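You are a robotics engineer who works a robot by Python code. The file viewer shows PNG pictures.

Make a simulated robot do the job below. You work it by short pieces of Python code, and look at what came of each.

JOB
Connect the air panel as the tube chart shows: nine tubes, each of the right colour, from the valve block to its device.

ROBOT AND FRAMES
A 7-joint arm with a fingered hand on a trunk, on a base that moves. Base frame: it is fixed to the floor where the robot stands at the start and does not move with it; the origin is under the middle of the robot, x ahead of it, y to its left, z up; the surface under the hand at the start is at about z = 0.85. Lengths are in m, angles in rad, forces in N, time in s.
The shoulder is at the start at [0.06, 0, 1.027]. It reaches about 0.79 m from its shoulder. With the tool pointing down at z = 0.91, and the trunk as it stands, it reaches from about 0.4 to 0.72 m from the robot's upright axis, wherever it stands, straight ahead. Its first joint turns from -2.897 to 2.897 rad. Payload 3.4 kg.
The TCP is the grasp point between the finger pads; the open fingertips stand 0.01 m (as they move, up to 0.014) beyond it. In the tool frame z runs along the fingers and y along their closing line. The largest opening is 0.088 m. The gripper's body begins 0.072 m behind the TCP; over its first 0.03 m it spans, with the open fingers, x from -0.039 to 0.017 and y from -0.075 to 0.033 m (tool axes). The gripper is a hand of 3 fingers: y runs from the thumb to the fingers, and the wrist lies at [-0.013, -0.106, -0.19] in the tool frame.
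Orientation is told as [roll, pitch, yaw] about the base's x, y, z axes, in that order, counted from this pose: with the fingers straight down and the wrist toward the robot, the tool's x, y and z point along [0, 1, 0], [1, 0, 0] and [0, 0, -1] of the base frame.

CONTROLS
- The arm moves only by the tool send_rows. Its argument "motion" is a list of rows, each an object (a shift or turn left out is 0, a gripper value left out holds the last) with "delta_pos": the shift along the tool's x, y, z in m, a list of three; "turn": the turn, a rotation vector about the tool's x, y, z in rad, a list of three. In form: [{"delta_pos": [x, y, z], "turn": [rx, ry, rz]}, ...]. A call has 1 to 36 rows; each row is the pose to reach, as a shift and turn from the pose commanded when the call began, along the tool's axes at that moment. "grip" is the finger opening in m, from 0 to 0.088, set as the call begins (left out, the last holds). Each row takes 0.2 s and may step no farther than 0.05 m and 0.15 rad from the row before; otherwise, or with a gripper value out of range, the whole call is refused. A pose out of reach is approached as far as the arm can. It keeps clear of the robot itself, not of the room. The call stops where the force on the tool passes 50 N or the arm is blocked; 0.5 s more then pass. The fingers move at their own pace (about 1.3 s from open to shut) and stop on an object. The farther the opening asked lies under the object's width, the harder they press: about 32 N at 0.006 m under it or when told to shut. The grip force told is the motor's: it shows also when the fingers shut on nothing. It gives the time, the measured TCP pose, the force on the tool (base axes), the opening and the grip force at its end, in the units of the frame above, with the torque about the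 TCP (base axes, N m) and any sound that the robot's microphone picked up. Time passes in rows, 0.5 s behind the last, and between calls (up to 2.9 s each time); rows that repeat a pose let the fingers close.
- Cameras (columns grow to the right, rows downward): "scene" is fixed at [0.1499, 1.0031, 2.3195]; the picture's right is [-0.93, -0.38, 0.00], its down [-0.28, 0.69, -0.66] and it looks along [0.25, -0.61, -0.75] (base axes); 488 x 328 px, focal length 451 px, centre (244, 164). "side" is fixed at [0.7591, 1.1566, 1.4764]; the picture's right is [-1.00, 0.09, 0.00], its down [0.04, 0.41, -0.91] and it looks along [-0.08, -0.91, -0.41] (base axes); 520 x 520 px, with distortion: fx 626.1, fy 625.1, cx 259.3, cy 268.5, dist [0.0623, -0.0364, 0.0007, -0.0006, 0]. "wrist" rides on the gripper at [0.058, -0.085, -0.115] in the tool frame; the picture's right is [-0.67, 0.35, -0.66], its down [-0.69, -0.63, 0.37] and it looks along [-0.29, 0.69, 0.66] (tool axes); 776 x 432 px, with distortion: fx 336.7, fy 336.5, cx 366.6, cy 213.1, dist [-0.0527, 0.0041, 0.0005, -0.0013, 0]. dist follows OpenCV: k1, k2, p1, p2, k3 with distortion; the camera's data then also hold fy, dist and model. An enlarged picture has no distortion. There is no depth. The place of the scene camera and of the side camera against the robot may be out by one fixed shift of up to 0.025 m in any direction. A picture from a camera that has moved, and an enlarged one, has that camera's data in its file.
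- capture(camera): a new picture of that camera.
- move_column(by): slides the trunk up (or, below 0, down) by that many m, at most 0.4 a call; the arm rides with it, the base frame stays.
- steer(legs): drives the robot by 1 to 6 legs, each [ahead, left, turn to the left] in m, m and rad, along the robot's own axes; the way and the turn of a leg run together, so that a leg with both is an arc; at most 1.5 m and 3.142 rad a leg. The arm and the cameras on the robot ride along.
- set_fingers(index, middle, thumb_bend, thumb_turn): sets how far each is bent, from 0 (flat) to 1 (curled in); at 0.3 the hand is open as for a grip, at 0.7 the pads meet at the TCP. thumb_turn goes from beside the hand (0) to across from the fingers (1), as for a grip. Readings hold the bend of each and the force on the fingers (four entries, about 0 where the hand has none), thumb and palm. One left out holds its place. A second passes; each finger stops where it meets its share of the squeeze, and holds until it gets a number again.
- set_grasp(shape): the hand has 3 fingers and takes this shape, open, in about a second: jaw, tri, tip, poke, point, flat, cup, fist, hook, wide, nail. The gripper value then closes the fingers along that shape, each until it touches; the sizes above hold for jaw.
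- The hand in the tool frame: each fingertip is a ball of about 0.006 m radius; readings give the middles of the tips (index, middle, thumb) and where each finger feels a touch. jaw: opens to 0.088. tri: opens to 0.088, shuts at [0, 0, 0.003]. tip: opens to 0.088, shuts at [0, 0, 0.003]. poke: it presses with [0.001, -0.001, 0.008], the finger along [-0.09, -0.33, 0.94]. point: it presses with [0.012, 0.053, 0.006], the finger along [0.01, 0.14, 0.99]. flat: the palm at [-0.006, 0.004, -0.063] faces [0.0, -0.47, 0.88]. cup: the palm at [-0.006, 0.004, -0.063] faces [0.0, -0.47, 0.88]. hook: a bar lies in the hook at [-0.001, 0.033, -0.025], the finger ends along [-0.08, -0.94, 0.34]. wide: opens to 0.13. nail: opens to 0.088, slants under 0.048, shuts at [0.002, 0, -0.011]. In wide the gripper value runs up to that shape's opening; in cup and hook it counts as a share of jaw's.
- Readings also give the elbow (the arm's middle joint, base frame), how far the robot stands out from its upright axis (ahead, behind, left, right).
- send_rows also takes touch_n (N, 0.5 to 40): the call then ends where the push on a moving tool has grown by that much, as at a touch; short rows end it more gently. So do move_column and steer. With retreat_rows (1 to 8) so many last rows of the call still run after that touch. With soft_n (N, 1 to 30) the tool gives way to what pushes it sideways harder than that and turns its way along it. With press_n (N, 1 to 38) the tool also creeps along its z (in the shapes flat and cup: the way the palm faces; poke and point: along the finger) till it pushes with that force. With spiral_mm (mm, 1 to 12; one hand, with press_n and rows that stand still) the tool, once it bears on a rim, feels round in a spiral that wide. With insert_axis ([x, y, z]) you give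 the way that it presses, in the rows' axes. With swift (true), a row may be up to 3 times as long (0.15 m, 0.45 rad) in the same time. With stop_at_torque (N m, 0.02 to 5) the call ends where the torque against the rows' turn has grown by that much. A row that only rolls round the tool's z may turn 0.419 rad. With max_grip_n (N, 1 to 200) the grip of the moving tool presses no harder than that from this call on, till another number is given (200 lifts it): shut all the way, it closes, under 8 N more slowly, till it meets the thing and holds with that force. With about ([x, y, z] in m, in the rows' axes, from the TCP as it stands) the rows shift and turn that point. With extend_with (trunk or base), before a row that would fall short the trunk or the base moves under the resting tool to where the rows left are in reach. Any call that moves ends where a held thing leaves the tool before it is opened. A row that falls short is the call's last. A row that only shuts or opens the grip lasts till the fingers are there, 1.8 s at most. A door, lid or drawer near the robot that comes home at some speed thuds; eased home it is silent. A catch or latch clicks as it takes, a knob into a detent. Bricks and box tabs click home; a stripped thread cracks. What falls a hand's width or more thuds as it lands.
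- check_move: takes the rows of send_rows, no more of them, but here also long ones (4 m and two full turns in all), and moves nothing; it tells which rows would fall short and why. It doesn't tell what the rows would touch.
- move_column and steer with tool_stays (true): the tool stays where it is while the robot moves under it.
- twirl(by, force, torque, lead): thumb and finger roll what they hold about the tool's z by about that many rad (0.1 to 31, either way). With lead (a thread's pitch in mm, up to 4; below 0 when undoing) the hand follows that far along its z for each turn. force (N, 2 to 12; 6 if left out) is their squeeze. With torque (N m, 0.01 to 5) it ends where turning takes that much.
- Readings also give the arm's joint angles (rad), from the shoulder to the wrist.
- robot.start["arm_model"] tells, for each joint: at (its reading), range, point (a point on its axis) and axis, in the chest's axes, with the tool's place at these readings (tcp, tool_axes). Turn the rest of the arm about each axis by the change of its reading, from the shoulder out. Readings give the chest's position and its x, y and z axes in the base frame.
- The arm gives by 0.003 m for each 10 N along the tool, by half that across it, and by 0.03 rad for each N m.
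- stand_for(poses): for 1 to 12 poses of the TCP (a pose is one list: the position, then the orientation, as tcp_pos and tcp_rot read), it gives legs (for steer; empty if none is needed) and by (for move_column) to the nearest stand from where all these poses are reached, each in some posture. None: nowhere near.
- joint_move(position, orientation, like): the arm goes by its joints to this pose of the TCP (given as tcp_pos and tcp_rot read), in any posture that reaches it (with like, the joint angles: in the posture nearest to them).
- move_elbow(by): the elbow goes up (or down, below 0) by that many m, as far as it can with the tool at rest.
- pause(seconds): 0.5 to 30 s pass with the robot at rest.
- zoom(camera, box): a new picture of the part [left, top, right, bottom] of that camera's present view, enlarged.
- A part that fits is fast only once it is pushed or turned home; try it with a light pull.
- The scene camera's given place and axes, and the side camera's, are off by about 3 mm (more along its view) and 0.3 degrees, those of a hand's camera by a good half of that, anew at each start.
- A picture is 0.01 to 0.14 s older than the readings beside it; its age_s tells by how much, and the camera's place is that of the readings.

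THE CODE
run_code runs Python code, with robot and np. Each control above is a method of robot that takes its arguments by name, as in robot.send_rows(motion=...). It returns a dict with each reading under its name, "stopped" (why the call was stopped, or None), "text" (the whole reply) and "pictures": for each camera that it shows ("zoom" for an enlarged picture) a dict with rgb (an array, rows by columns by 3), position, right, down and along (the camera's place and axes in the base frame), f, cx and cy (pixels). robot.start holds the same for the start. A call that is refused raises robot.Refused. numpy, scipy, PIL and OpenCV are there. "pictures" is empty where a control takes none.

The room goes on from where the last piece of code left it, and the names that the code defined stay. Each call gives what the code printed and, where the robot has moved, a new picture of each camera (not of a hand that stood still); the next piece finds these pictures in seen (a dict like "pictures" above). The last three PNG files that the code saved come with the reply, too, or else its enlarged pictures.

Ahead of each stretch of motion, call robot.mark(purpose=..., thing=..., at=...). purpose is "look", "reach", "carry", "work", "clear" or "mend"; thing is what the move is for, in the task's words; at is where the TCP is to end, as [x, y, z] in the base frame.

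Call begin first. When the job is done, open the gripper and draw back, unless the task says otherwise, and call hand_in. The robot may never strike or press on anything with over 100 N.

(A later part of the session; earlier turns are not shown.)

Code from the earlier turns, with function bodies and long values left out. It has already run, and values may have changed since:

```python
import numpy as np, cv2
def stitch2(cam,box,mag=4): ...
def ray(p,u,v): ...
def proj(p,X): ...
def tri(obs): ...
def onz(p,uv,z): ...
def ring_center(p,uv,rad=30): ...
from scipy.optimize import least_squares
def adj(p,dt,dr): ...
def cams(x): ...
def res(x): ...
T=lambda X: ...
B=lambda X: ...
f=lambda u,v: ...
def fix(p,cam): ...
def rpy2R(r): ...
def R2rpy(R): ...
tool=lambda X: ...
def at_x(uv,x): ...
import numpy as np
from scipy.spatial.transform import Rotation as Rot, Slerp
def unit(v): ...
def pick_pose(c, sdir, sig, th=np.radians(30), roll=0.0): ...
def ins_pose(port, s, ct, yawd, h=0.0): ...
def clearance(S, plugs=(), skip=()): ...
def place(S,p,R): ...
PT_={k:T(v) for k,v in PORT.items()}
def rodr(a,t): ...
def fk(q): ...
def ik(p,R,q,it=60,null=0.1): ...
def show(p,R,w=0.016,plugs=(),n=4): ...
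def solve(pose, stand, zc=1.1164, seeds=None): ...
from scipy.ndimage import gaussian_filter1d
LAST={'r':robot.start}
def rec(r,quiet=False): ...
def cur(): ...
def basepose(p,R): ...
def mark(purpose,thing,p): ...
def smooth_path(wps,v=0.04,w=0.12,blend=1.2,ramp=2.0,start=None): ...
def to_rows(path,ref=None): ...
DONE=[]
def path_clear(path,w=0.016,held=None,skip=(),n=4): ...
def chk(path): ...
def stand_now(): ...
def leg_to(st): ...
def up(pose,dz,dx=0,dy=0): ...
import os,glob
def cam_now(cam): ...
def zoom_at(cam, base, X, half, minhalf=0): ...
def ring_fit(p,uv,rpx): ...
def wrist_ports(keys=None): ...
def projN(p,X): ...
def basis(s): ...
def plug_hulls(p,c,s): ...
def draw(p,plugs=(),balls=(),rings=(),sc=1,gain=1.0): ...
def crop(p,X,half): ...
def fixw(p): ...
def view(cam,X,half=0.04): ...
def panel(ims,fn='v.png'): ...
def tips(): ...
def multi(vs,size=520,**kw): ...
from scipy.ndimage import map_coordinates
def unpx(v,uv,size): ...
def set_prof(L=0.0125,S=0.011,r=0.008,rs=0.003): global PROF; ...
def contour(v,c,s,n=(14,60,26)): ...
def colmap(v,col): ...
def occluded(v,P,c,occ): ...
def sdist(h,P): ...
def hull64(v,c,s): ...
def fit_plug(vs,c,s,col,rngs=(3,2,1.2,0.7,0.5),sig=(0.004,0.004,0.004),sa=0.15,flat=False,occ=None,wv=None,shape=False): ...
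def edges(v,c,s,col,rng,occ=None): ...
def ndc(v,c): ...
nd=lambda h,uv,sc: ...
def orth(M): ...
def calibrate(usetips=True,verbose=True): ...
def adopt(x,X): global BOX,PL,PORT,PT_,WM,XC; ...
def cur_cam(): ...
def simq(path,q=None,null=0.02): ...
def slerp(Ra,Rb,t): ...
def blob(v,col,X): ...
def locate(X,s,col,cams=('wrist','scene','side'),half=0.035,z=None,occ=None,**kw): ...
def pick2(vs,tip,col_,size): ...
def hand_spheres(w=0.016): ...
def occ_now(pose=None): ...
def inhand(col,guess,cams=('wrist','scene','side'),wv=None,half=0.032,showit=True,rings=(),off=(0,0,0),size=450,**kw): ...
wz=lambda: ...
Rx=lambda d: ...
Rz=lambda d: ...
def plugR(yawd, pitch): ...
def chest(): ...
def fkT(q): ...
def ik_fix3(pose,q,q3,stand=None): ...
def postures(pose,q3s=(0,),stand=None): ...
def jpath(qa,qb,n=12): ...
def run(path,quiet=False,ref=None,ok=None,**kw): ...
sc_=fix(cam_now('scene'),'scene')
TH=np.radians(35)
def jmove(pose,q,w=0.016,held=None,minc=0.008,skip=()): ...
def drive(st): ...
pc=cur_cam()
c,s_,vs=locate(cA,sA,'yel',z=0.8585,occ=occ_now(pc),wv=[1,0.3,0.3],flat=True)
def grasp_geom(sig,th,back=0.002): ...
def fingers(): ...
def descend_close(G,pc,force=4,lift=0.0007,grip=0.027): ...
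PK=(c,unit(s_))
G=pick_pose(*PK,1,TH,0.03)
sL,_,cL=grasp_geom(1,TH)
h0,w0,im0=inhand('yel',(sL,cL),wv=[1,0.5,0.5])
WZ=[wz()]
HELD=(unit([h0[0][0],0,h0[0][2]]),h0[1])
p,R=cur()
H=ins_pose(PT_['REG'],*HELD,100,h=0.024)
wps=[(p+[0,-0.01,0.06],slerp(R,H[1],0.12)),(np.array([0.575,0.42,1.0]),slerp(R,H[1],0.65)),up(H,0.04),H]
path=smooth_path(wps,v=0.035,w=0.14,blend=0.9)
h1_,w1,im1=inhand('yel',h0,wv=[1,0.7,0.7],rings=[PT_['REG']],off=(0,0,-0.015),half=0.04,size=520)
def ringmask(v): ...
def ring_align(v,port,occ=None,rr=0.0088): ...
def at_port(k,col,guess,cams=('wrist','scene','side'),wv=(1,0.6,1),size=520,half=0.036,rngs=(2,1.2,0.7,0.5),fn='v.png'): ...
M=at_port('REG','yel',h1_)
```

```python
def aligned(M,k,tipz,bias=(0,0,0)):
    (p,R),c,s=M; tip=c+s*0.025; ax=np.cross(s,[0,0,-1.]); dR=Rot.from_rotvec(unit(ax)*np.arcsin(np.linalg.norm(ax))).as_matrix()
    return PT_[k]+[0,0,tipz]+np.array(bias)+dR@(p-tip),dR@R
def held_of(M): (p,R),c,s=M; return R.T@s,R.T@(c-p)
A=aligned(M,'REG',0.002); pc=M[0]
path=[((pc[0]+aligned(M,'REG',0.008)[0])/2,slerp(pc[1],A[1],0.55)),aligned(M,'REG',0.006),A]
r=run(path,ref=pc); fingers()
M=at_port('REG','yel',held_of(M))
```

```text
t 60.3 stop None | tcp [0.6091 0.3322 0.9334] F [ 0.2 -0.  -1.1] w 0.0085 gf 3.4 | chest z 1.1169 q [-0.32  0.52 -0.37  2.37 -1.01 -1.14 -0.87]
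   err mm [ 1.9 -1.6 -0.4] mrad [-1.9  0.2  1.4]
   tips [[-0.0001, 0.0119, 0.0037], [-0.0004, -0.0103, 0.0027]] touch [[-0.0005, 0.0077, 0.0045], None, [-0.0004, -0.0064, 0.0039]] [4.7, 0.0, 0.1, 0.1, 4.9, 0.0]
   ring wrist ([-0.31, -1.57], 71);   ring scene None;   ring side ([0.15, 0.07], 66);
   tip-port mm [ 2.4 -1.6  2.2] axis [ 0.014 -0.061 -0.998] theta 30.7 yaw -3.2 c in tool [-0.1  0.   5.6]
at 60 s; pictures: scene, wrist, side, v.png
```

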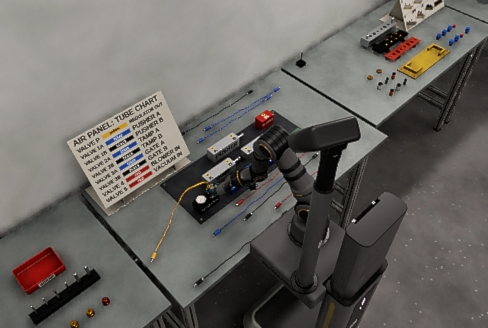

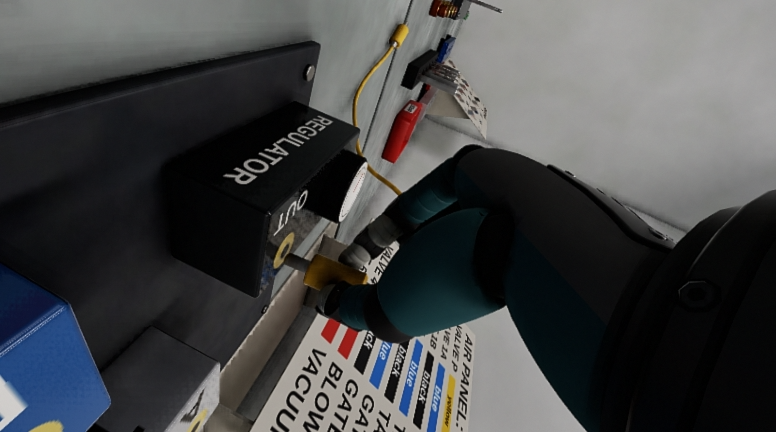

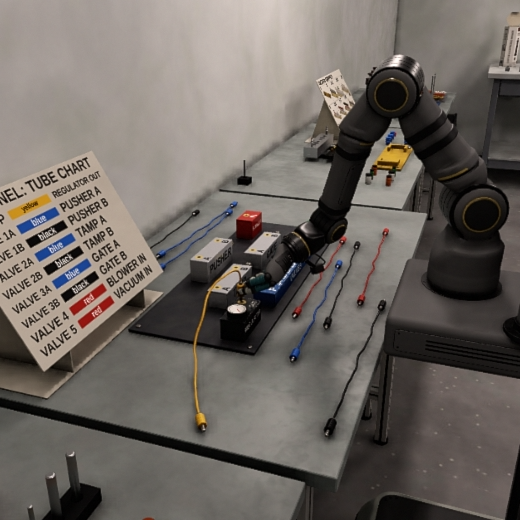

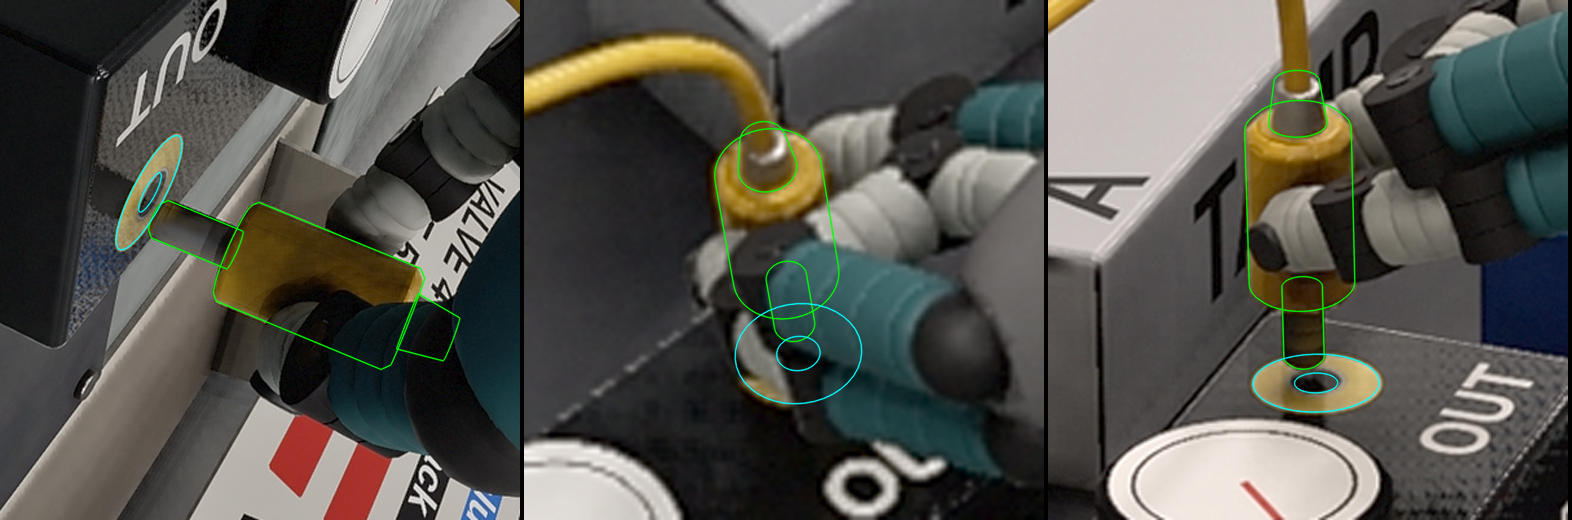

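```python
M=at_port('REG','yel',held_of(M)); pc=M[0]; print(pc[0],cur()[0])
(p,R),c,s=M; d=PT_['REG']+[0,0,0.001]-(c+s*0.025)
r=run([(p+d,R)]*2,ref=pc); fingers()
M=at_port('REG','yel',held_of(M)); print(M[0][0])
```

```text
ring wrist ([-0.3, -1.58], 70);   ring scene None;   ring side ([0.07, -0.04], 66);
   tip-port mm [ 2.4 -1.6  2.2] axis [ 0.013 -0.061 -0.998] theta 30.7 yaw -3.2 c in tool [-0.1 -0.   5.7]
[0.6078 0.3327 0.9337] [0.6091 0.3322 0.9334]
t 60.8 stop None | tcp [0.6063 0.3331 0.9323] F [-0.1  0.  -0.6] w 0.0085 gf 4.1 | chest z 1.1169 q [-0.33  0.52 -0.37  2.38 -1.01 -1.13 -0.88]
   err mm [ 0.9 -1.3 -0.3] mrad [-1.9 -0.9  2.7]
   tips [[-0.0001, 0.0119, 0.0037], [0.0018, -0.0105, 0.0027]] touch [[0.0001, 0.0084, 0.0042], None, [-0.0008, -0.0062, 0.0039]] [4.6, 0.1, 0.0, 0.1, 4.7, 0.1]
   ring wrist ([-1.26, -1.35], 64);   ring scene None;   ring side ([-0.03, -0.07], 65);
   tip-port mm [-0.6  0.5  1.2] axis [-0.006 -0.025 -1.   ] theta 29.9 yaw -1.0 c in tool [-0.2  0.8  5.4]
[0.6056 0.3332 0.9326]
at 61 s; pictures: scene, wrist, side, v.png
```

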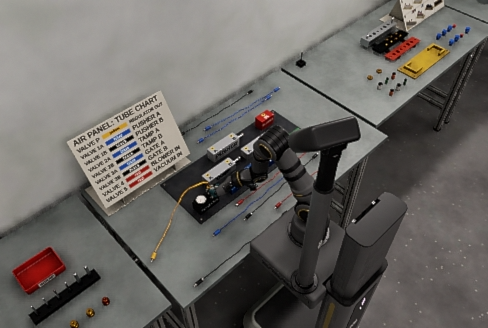

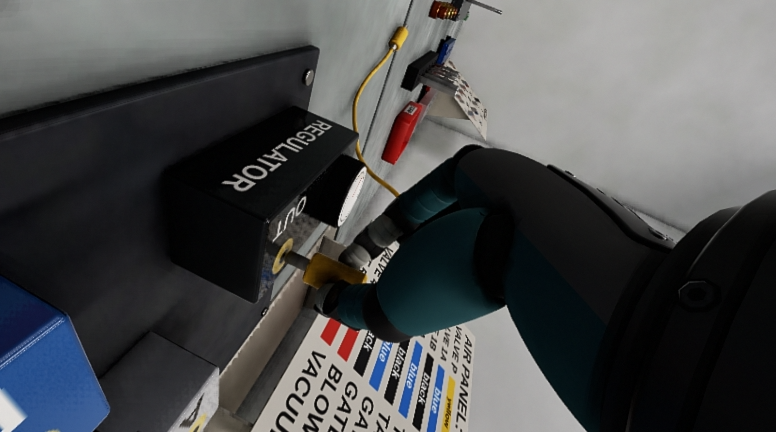

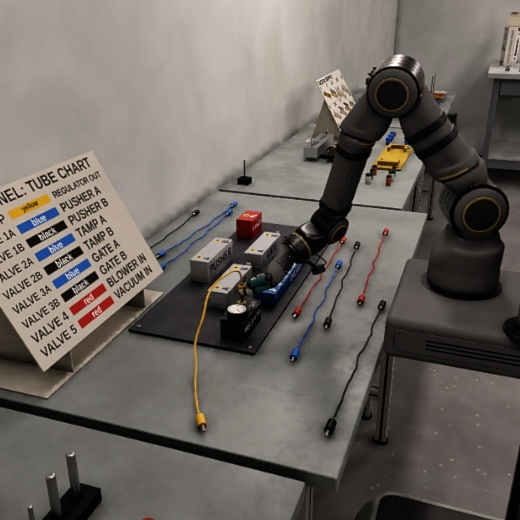

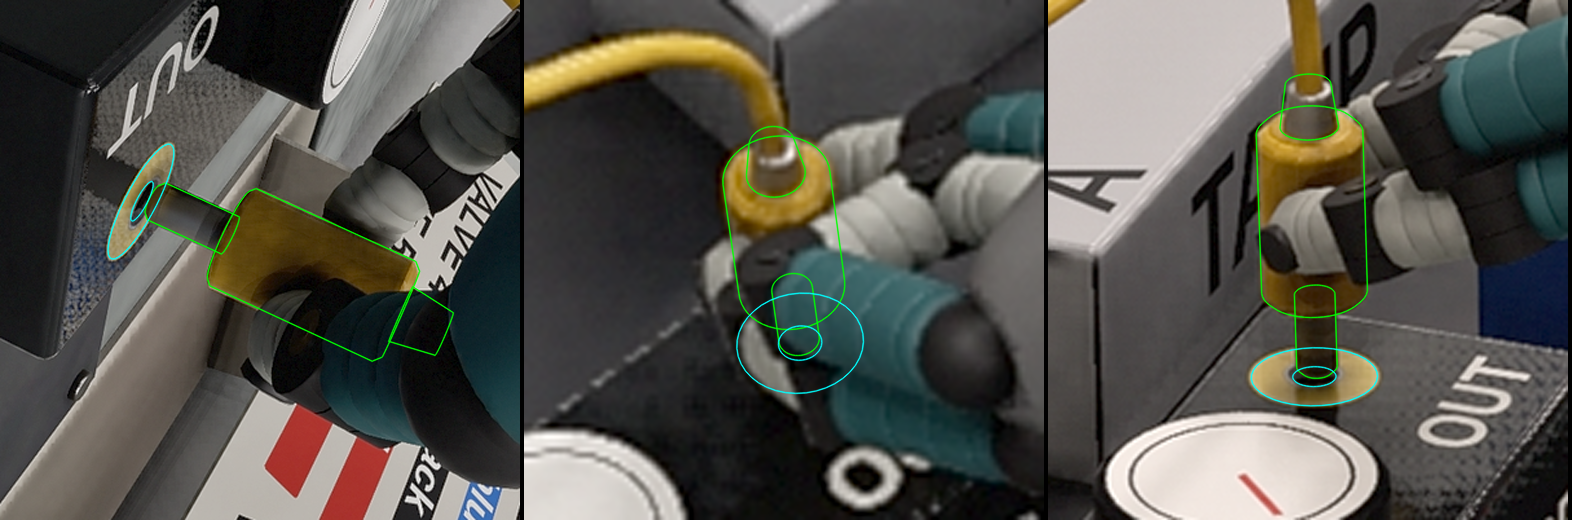

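```python
(p,R),c,s=M; pc=M[0]; d=PT_['REG']-(c+s*0.025); d[:2]*=0.8
path=[(p+d+[0,0,dz],R) for dz in(0.0,-0.002,-0.004,-0.006,-0.008)]
mark('work','yellow tube into REGULATOR OUT',p+d-[0,0,0.012])
r=run(path,ref=pc,touch_n=3); fingers(); print(r['text'].split('\n')[-1])
M=at_port('REG','yel',held_of(M)); print(M[0][0])
```

```text
t 62.4 stop stopped in row 5: the force on the tool changed by as much as was asked; the commanded pose now lies on the row's line, as far along as the tool got | tcp [0.6072 0.3346 0.9288] F [ 0.4 -1.1  0.9] w 0.0086 gf 3.9 | chest z 1.1169 q [-0.32  0.55 -0.36  2.37 -1.   -1.14 -0.89]
   err mm [1.1 1.8 5.4] mrad [-2.9 -0.2  1.6]
   tips [[-0.0001, 0.0119, 0.0037], [0.0005, -0.0108, 0.0031]] touch [[0.0006, 0.0082, 0.0049], None, [0.0002, -0.0065, 0.0041]] [4.7, 0.1, 0.0, 0.0, 4.8, 0.1]
stopped in row 5: the force on the tool changed by as much as was asked; the commanded pose now lies on the row's line, as far along as the tool got
   ring wrist ([-0.21, -1.27], 64);   ring scene None;   ring side ([-0.03, -0.02], 66);
   tip-port mm [ 0.   0.1 -3.6] axis [ 0.    -0.044 -0.999] theta 30.0 yaw -2.1 c in tool [0.1 0.2 6. ]
[0.6057 0.3338 0.9282]
at 62 s; pictures: scene, wrist, side, v.png
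```

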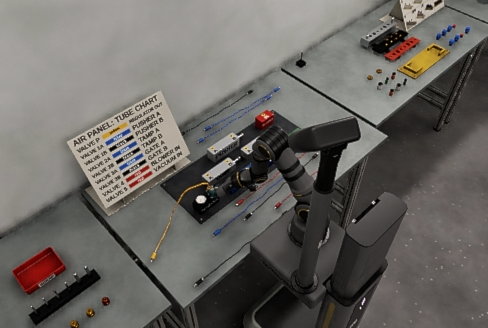

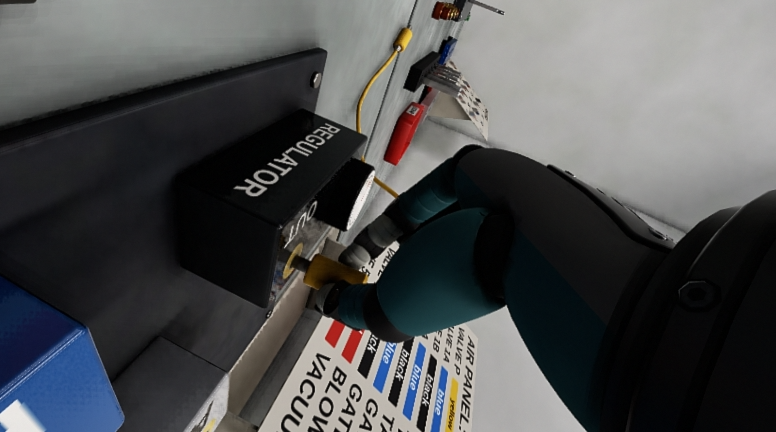

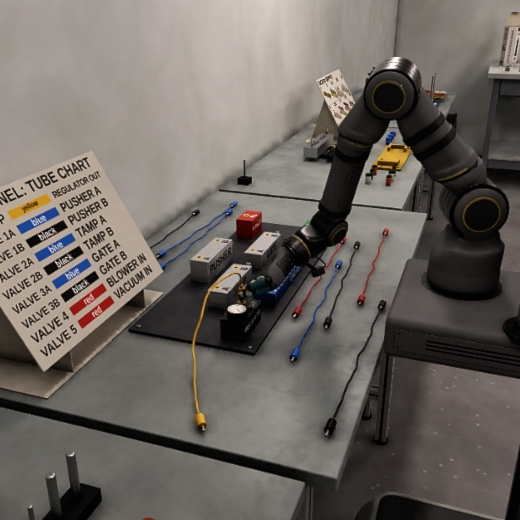

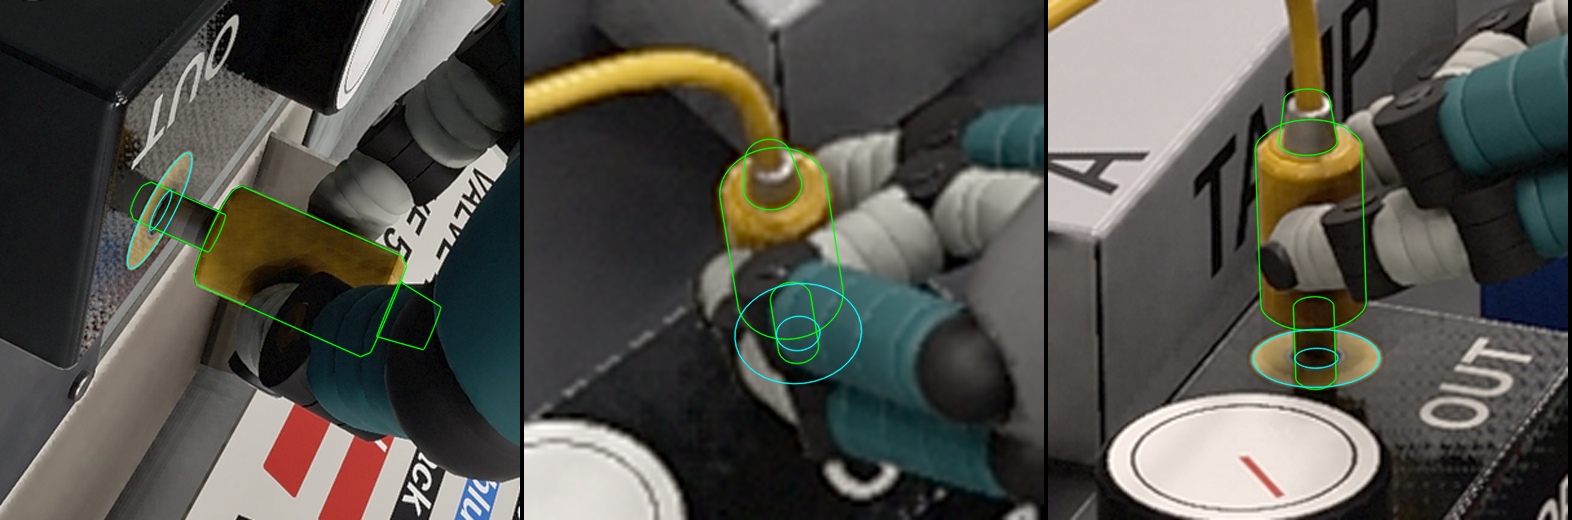

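```python
(p,R),c,s=M; pc=M[0]
path=[(p+[0,0,dz],R) for dz in(-0.002,-0.005,-0.008,-0.0105,-0.012)]
r=run(path,ref=pc,touch_n=15,max_grip_n=15); fingers(); print(r['text'])
M=at_port('REG','yel',held_of(M),rngs=(3,2,1.2,0.7,0.5)); print(M[0][0])
```

```text
t 63.8 stop None | tcp [0.6061 0.3333 0.9218] F [-3.5  0.2 12.5] w 0.0072 gf 14.9 | chest z 1.1166 q [-0.31  0.58 -0.35  2.36 -0.98 -1.18 -0.92]
   err mm [ 0.4 -0.5  5.6] mrad [ 4.8 -8.5  2.2]
   tips [[0.0002, 0.0116, 0.0034], [-0.0028, -0.0088, 0.0015]] touch [[-0.0003, 0.0078, 0.0039], None, [-0.0021, -0.0057, 0.0038]] [14.7, 0.1, 0.1, 0.1, 15.6, 0.0]
time: 63.8
tcp_pos: [0.69, 0.0484, 0.9218]
tcp_rot: [-1.05, 0.004, 1.31]
contact_force: [-3.1, 1.7, 12.5]
wrist_torque: [0.07, -0.05, 0.05]
gripper_width: 0.0072
grasp_force: 14.9
shape: tip
bend: [0.64, 1.0, 0.67, 1.0]
finger forces: [14.7, 0.1, 0.1, 0.1, 15.6, 0.0]
fingertips: [[0.0002, 0.0116, 0.0034], [-0.0067, -0.0019, -0.0487], [-0.0028, -0.0088, 0.0015]]
touch: [[-0.0003, 0.0078, 0.0039], -, [-0.0021, -0.0057, 0.0038]]
joint angles: [-0.312, 0.585, -0.353, 2.36, -0.976, -1.176, -0.918]
elbow: [0.439, 0.0781, 1.3166]
joints allow a turn about the tool's z of: [6.283, -3.142]
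trunk travel left (down, up): [-0.59, 0.0]
robot x, y, heading: [0.2175, 0.1359, -0.433]
stands out: [0.482, 0.277, 0.279, 0.27]
chest position: [0.2158, 0.1366, 1.1166]
chest axes: [[0.9081, -0.4187, 0.0015], [0.4187, 0.9081, -0.0004], [-0.0012, 0.0009, 1.0]]
   ring wrist ([0.74, -1.99], 58);   ring scene None;   ring side ([0.02, 0.02], 41);
   tip-port mm [ 0.1  0.  -6.9] axis [-0.01  -0.079 -0.997] theta 28.4 yaw -4.3 c in tool [-3.6 -0.1  5.6]
[0.6044 0.3346 0.9216]
at 64 s; pictures: scene, wrist, side, v.png
```

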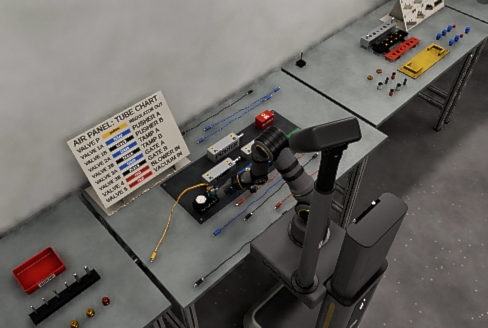

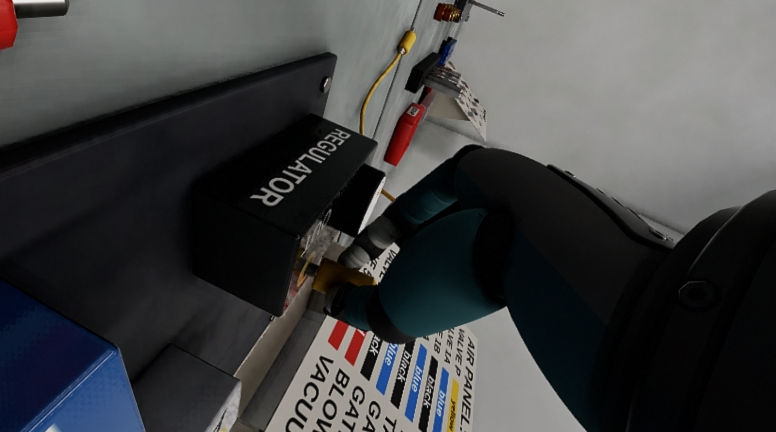

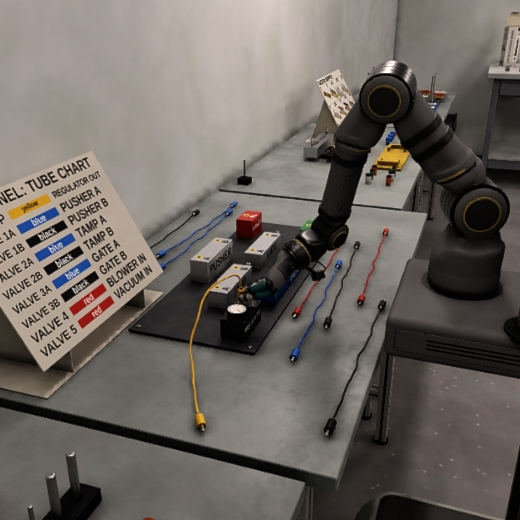

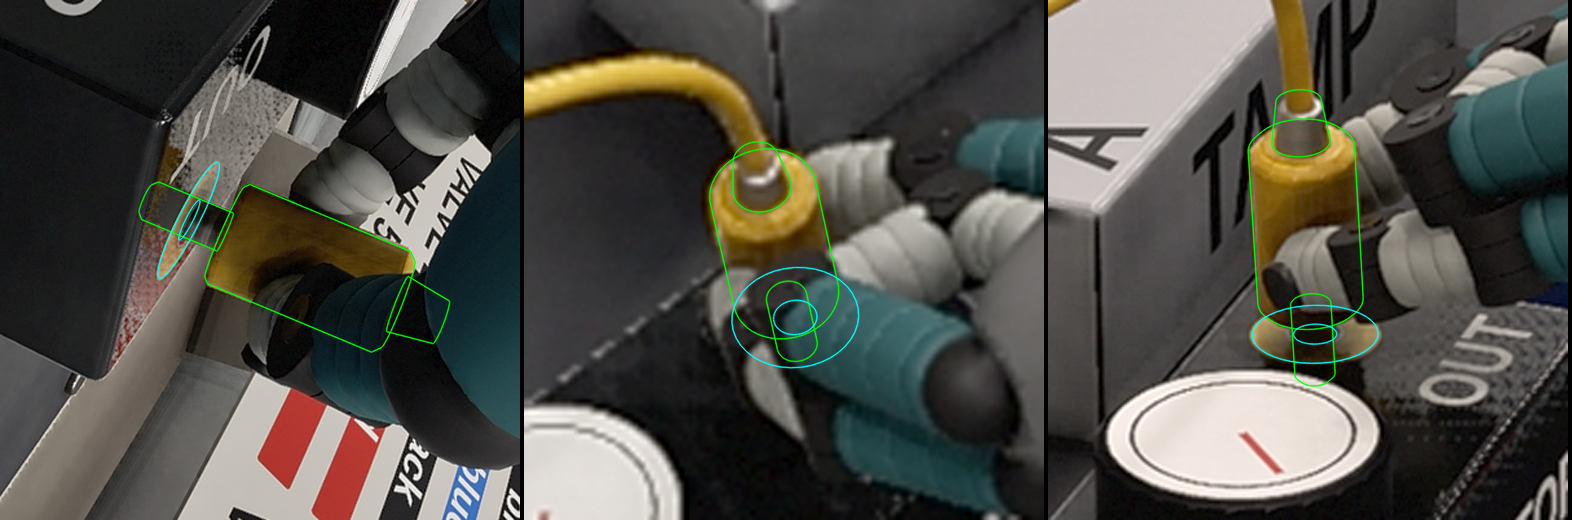

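```python
(p,R),c,s=M; pc=M[0]
path=[(p+[-0.0004,-0.0013,-0.001],R)]+[(p+[-0.0005,-0.0016,dz],R) for dz in(-0.004,-0.007)]
r=run(path,ref=pc,max_grip_n=26); fingers(); print(r['text'].split('chest axes')[1])
M=at_port('REG','yel',held_of(M),rngs=(3,2,1.2,0.7,0.5)); print(M[0][0])
```

```text
t 65.0 stop None | tcp [0.6054 0.3317 0.916 ] F [-1.   0.5 16.8] w 0.0063 gf 25.9 | chest z 1.1166 q [-0.3   0.61 -0.35  2.35 -0.97 -1.2  -0.93]
   err mm [ 1.5 -1.3  1.4] mrad [ 1.7 -2.4 -1.2]
   tips [[0.0002, 0.0116, 0.0034], [-0.0033, -0.0083, 0.0021]] touch [[0.0005, 0.0089, 0.0041], None, [-0.0023, -0.0043, 0.0015]] [25.8, 0.0, 0.0, 0.0, 25.8, 0.0]
: [[0.9081, -0.4186, 0.0016], [0.4186, 0.9081, -0.0004], [-0.0013, 0.001, 1.0]]
heard: snap
   ring wrist ([-0.09, -1.97], 41);   ring scene None;   ring side ([-0.06, -0.13], 21);
   tip-port mm [ -0.2  -0.4 -11.9] axis [-0.003 -0.055 -0.998] theta 28.8 yaw -3.2 c in tool [-4.3  0.8  6. ]
[0.6035 0.3326 0.9161]
at 65 s; pictures: scene, wrist, side, v.png
```

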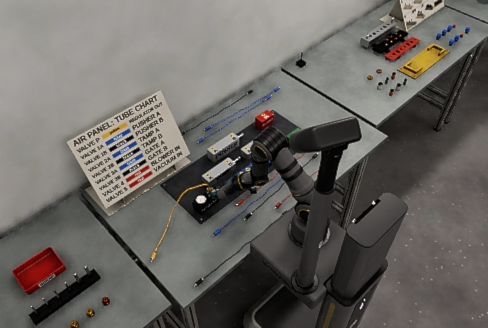

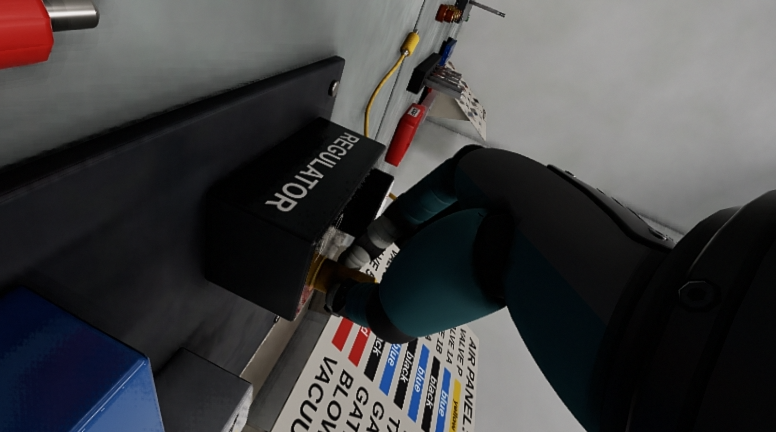

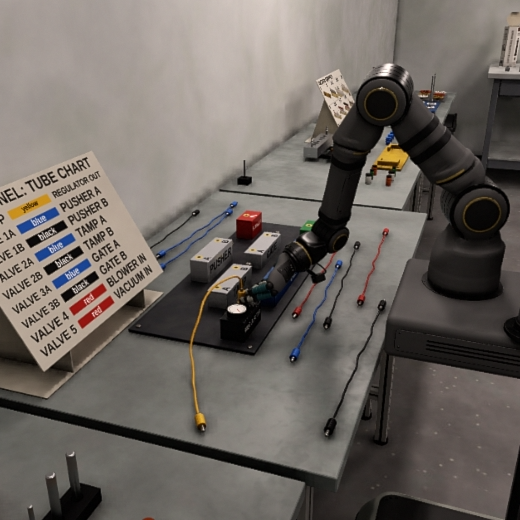

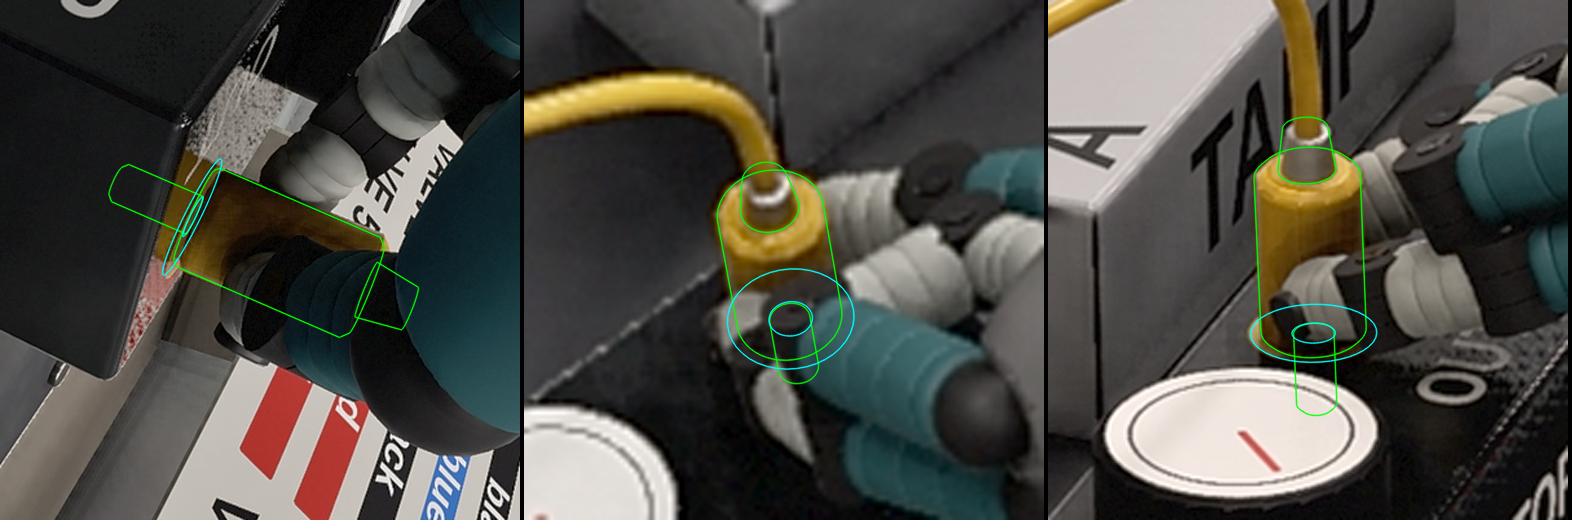

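```python
p,R=cur()
r=run([(p+[0,0,dz],R) for dz in(0.005,0.0085,0.0085)],max_grip_n=10); fingers(); print(r['text'].split('chest axes')[1])
M=at_port('REG','yel',(held_of(M)[0],cur_cam()[1].T@(PT_['REG']+[0,0,0.013]-cur_cam()[0])),size=400)
```

```text
t 66.2 stop None | tcp [0.6048 0.3316 0.9189] F [-7.2  0.8 -2.2] w 0.0084 gf 5.3 | chest z 1.1163 q [-0.31  0.59 -0.35  2.36 -0.99 -1.17 -0.92]
   err mm [-0.6 -0.1 -5.6] mrad [-9.3 12.6  2. ]
   tips [[0.0005, 0.0085, 0.003], [0.006, -0.0061, 0.0007]] touch [[0.0001, 0.005, 0.0049], None, [0.0028, -0.0045, 0.0048]] [5.8, 0.1, 0.0, 0.0, 5.6, 0.0]
: [[0.9082, -0.4186, 0.001], [0.4186, 0.9082, -0.0008], [-0.0006, 0.0012, 1.0]]
   ring wrist ([-0.03, -1.38], 23);   ring scene None;   ring side ([0.05, -0.14], 27);
   tip-port mm [ -1.    0.5 -11.8] axis [-0.113  0.047 -0.993] theta 24.6 yaw 4.1 c in tool [-3.3 -1.   7.9]
at 66 s; pictures: scene, wrist, side, v.png
```

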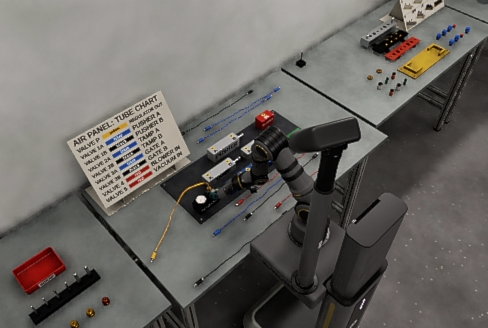

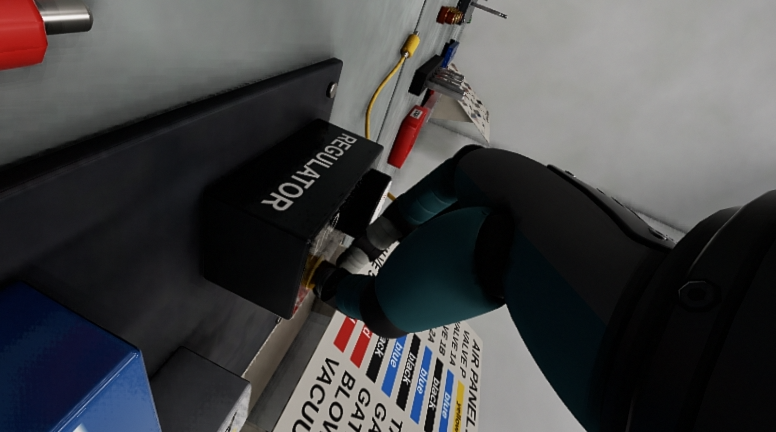

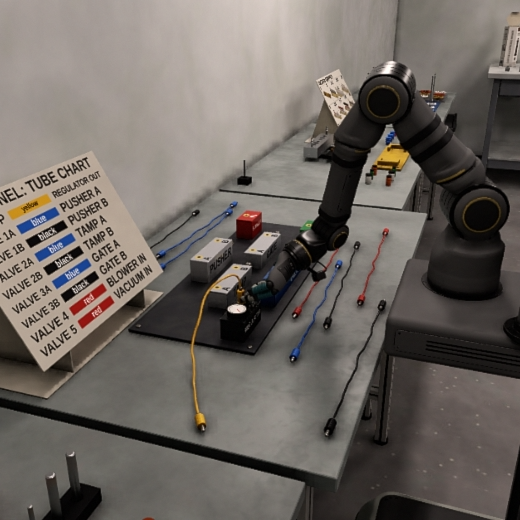

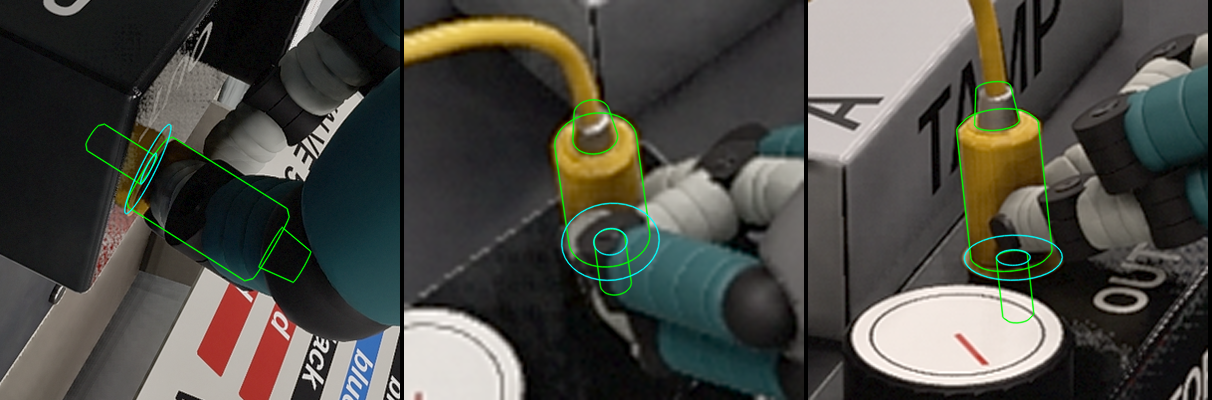

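```python
p,R=cur(); back=-R[:,2]
mark('clear','yellow tube',p+back*0.04+[0,0,0.05])
path=[(p+back*0.002,R),(p+back*0.008+[0,0,0.002],R)]+smooth_path([(p+back*0.04+[0,0,0.05],R)],v=0.025,start=(p+back*0.008+[0,0,0.002],R),ramp=1.5)
r=run(path,grip=0.027); DONE.append('REG')
def seated(k,col,cams=('scene','side'),size=300):
    vs=[view(cm,PT_[k]+[0,0,0.013],0.028) for cm in cams]
    c,s=fit_plug(vs,PT_[k]+[0,0,0.013],[0,0,-1],col,occ=occ_now(),rngs=(1.5,1,0.6),sig=(0.001,0.001,0.003),sa=0.1); print(k,'centre-seat mm',((c-PT_[k]-[0,0,0.013])*1e3).round(1),s.round(2))
    return multi(vs,size,plugs=[(c,s)],gain=1.4)
ims=seated('REG','yel')
cB,sB,vB=locate(T(onz(sc_,(154,256),0.858)),[-0.6,0.8,0],'yel',z=0.8585,sa=0.4); print(cB,sB)
panel(ims+multi(vB,300,plugs=[(cB,sB)]))
```

```text
t 68.2 stop None | tcp [0.5718 0.3255 0.9885] F [ 0.5  0.2 -0.6] w 0.0283 gf 0.1 | chest z 1.1169 q [-0.33  0.2  -0.42  2.55 -1.16 -1.02 -0.79]
   err mm [ 1.  -0.2 -0.7] mrad [-2.8 -1.5 -4. ]
REG centre-seat mm [ 1.  -0.4  0.4] [-0.04  0.01 -1.  ]
[0.5574 0.6549 0.8571] [-0.5672  0.8236 -0.0029]
at 68 s; pictures: scene, wrist, side, v.png
```

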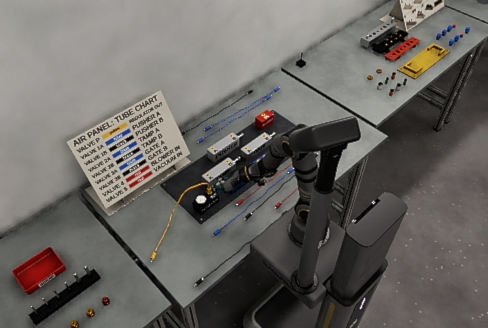

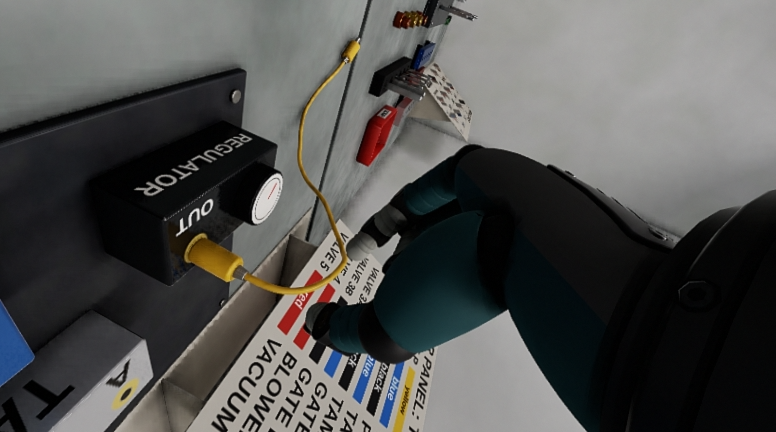

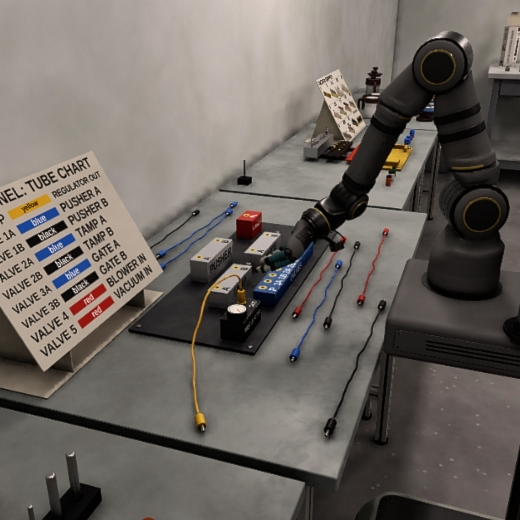

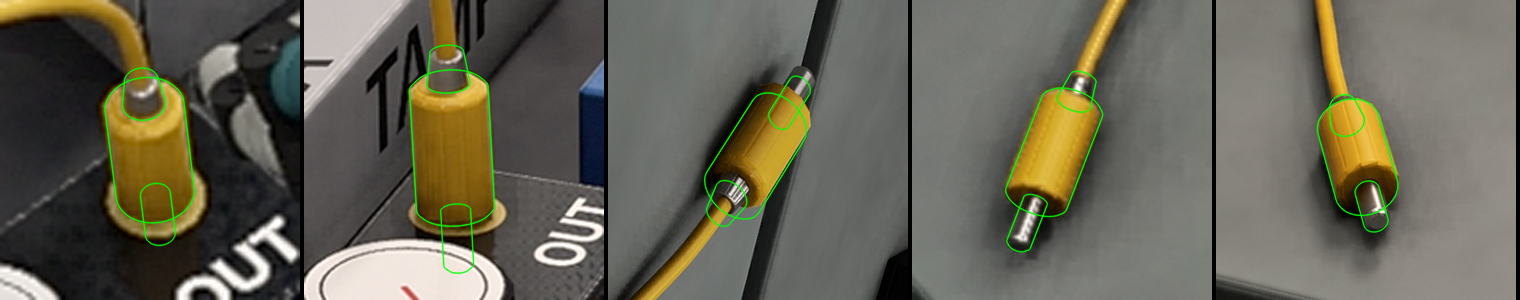

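```python
def grasp_geom(sig,th,back=0.004):
    s=np.array([sig*np.cos(th),0,np.sin(th)]); g=np.array([-sig*np.sin(th),0,np.cos(th)])
    return s,g,np.array([0.0005,-0.0005,0.003])+back*s
sB[2]=0; cB[2]=0.8585; TH=np.radians(38); G=pick_pose(cB,sB,1,TH,0.02); hov=up(G,0.03)
sL,_,cL=grasp_geom(1,TH-np.radians(4)); HELD=(sL,cL)
H=ins_pose(PT_['P'],*HELD,100,h=0.022)
wps=[(G[0]+[0,-0.015,0.06],slerp(G[1],H[1],0.1)),(np.array([0.55,0.44,1.02]),slerp(G[1],H[1],0.55)),(np.array([0.575,0.28,1.0]),slerp(G[1],H[1],0.93)),up(H,0.03),H]
path=smooth_path(wps,v=0.04,w=0.14,blend=0.9,start=G); print(len(path),path_clear(path[1:],0.01,HELD))
for q in postures(hov,(-0.3,0,0.3)):
    print(q.round(2),'->',simq([G]+path,q)[[5,10,-1]].round(2).tolist())
q=[q for q in postures(hov,(0,)) if q[5]<0][0]
for p_,R_ in jpath(np.array(LAST['r']['joint angles']),q,8): print(p_,R_[:,2])
p,R=cur(); pth=smooth_path([(np.array([0.53,0.45,1.02]),slerp(R,hov[1],0.45)),up(hov,0.04,0,-0.02),hov],v=0.045,w=0.14); print(len(pth)); print(simq(pth)[::3].round(2)); chk(pth)
```

```text
17 [('valve', (0.011, 'tip', 15)), ('table', (0.0355, 'tip', 0)), ('plate', (0.0476, 'tip', 15)), ('tamp', (0.0549, 'tip', 15))]
[-0.9   0.9  -0.3   1.62  1.97  0.64 -1.33] -> [[-0.88, 0.47, -0.34, 2.01, 1.88, 0.56, -1.9, 0.0], [-0.56, 0.02, -0.34, 2.41, 1.72, 0.6, -2.72, 0.0], [-0.6, 0.78, -0.99, 2.32, 1.97, 1.56, -3.0, 0.2]]
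[-0.9   0.9  -0.3   1.62 -1.17 -0.64  1.82] -> [[-0.87, 0.47, -0.34, 2.01, -1.27, -0.56, 1.25, 0.0], [-0.56, 0.02, -0.34, 2.41, -1.42, -0.6, 0.42, 0.0], [0.07, 0.51, -0.32, 2.31, -1.41, -1.18, -0.78, 0.0]]
[-0.67  0.87  0.    1.62  1.88  0.49 -1.43] -> [[-0.69, 0.45, -0.14, 2.01, 1.85, 0.49, -1.94, 0.0], [-0.52, 0.02, -0.29, 2.41, 1.72, 0.6, -2.72, 0.0], [-0.53, 0.71, -0.92, 2.32, 1.93, 1.49, -3.0, 0.2]]
[-0.67  0.87  0.    1.62 -1.26 -0.49  1.71] -> [[-0.69, 0.45, -0.14, 2.01, -1.29, -0.49, 1.2, 0.0], [-0.52, 0.02, -0.29, 2.41, -1.42, -0.6, 0.42, 0.0], [0.08, 0.51, -0.32, 2.31, -1.41, -1.18, -0.78, 0.0]]
[-0.43  0.9   0.3   1.62  1.8   0.34 -1.53] -> [[-0.43, 0.45, 0.15, 2.01, 1.83, 0.39, -2.0, 0.0], [-0.27, 0.02, -0.05, 2.41, 1.72, 0.6, -2.72, 0.0], [-0.25, 0.54, -0.63, 2.32, 1.81, 1.3, -3.0, 0.22]]
[-0.43  0.9   0.3   1.62 -1.35 -0.34  1.61] -> [[-0.43, 0.45, 0.15, 2.01, -1.31, -0.39, 1.14, 0.0], [-0.27, 0.02, -0.05, 2.41, -1.42, -0.6, 0.42, 0.0], [0.12, 0.5, -0.28, 2.31, -1.42, -1.16, -0.78, 0.0]]
[0.5844 0.3515 0.9692] [ 0.73    0.1573 -0.6652]
[0.5923 0.3843 0.9526] [ 0.5838  0.174  -0.793 ]
[0.5962 0.4216 0.9376] [ 0.4206  0.197  -0.8856]
[0.5961 0.4631 0.9245] [ 0.2492  0.2304 -0.9406]
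[0.5921 0.5077 0.9131] [ 0.0786  0.2779 -0.9574]
[0.5846 0.5546 0.9037] [-0.0821  0.3416 -0.9362]
[0.5741 0.6024 0.8962] [-0.2236  0.4217 -0.8787]
[0.5614 0.65   0.8906] [-0.3362  0.5159 -0.7879]
17
[[-0.3   0.17 -0.36  2.56 -1.16 -0.97 -0.75  0.  ]
 [-0.37  0.01 -0.19  2.55 -1.12 -0.69 -0.24  0.  ]
 [-0.47 -0.   -0.08  2.44 -1.23 -0.49  0.41  0.  ]
 [-0.52  0.21 -0.01  2.23 -1.29 -0.43  0.94  0.  ]
 [-0.53  0.49  0.06  1.97 -1.35 -0.44  1.4   0.  ]
 [-0.56  0.84  0.12  1.65 -1.32 -0.44  1.68  0.  ]]
every row is in reach
fingertips at the last pose, as now bent (base frame): [[0.802, 0.361, 0.889], [0.784, 0.324, 0.917], [0.763, 0.353, 0.888]]
at 68 s; pictures: scene, wrist, side
```

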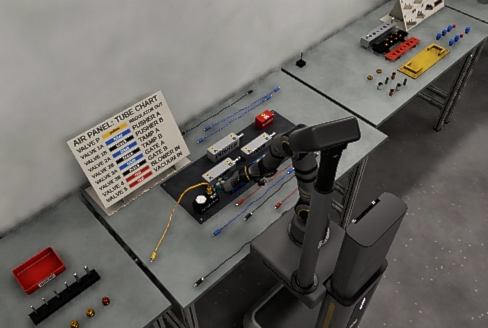

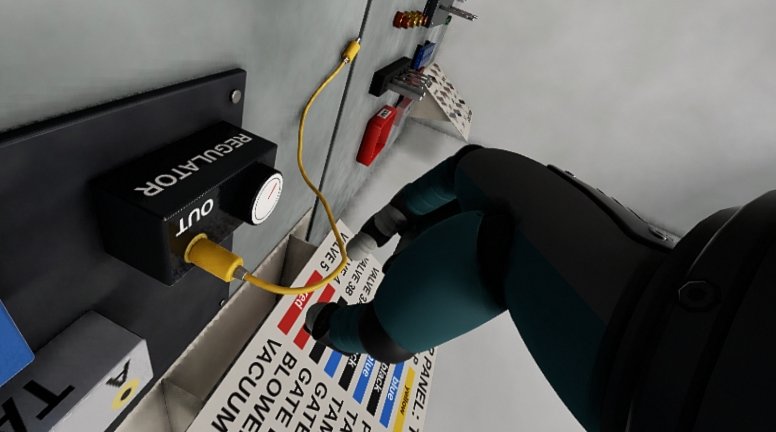

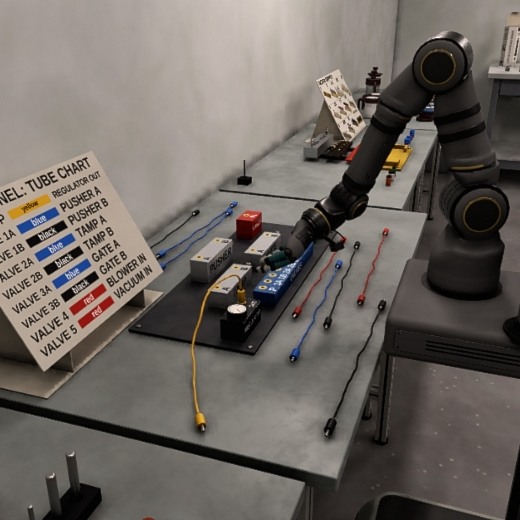

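```python
mark('reach','yellow tube, second plug',G[0])
r=run(pth)
pc=cur_cam()
c,s_,vs=locate(cB,sB,'yel',z=0.8585,occ=occ_now(pc),wv=[1,0.3,0.3],flat=True); print(c,s_)
panel(multi(vs,350,plugs=[(c,s_)],gain=1.3))
```

```text
t 72.1 stop None | tcp [0.5628 0.6517 0.8902] F [-0.8  0.6  0.3] w 0.0287 gf 0.1 | chest z 1.1171 q [-0.63  0.88  0.04  1.61 -1.28 -0.48  1.7 ]
   err mm [ 1.4  1.7 -0.4] mrad [ 0.2 -5.9  6.5]
[0.5575 0.6565 0.8604] [-0.4744  0.8803  0.0001]
at 72 s; pictures: scene, wrist, side, v.png
```

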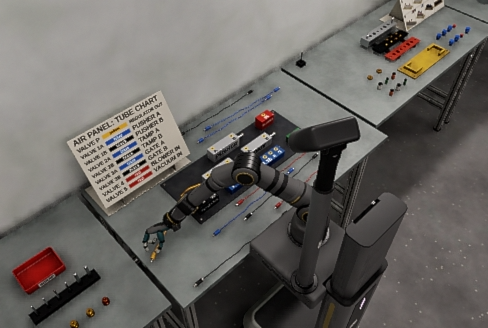

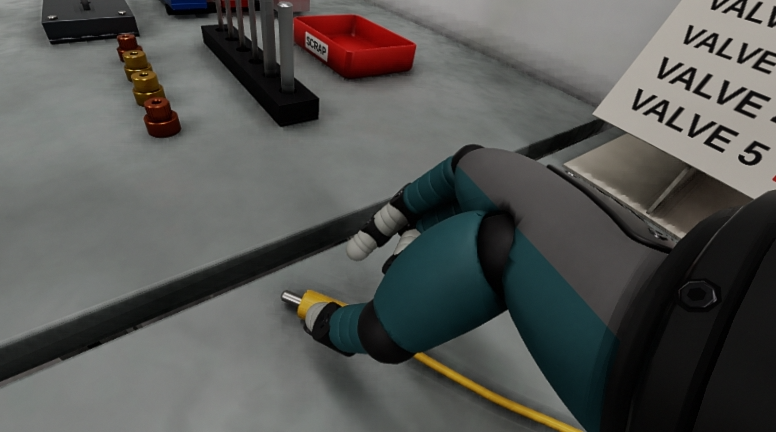

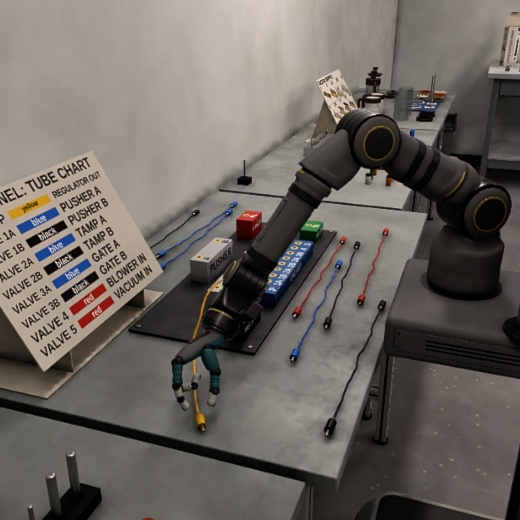

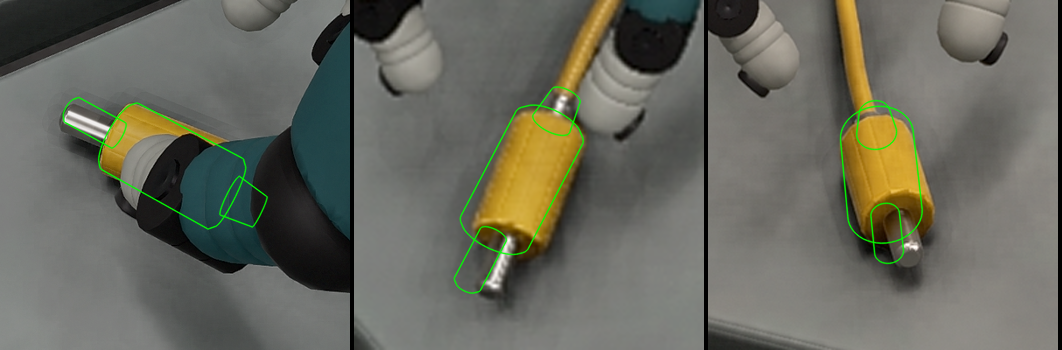

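```python
c,s_=fit_plug(vs[1:],cB,sB,'yel',flat=True); print(c,s_)
c2,s2=fit_plug(vs[:1],c,s_,'yel',occ=occ_now(pc),sa=0.005,flat=True,sig=(0.002,0.002,0.0003),rngs=(1.5,1.2,0.7,0.5)); print(c2,s2)
panel(multi(vs[:1],400,plugs=[(c2,s2)],gain=1.3)+multi(vs[1:],400,plugs=[(c,s_)],balls=tips(),gain=1.3))
```

```text
[0.557  0.6554 0.8581] [-0.5686  0.8226  0.0018]
[0.5573 0.6555 0.8581] [-0.5686  0.8226  0.0019]
at 72 s; pictures: v.png
```

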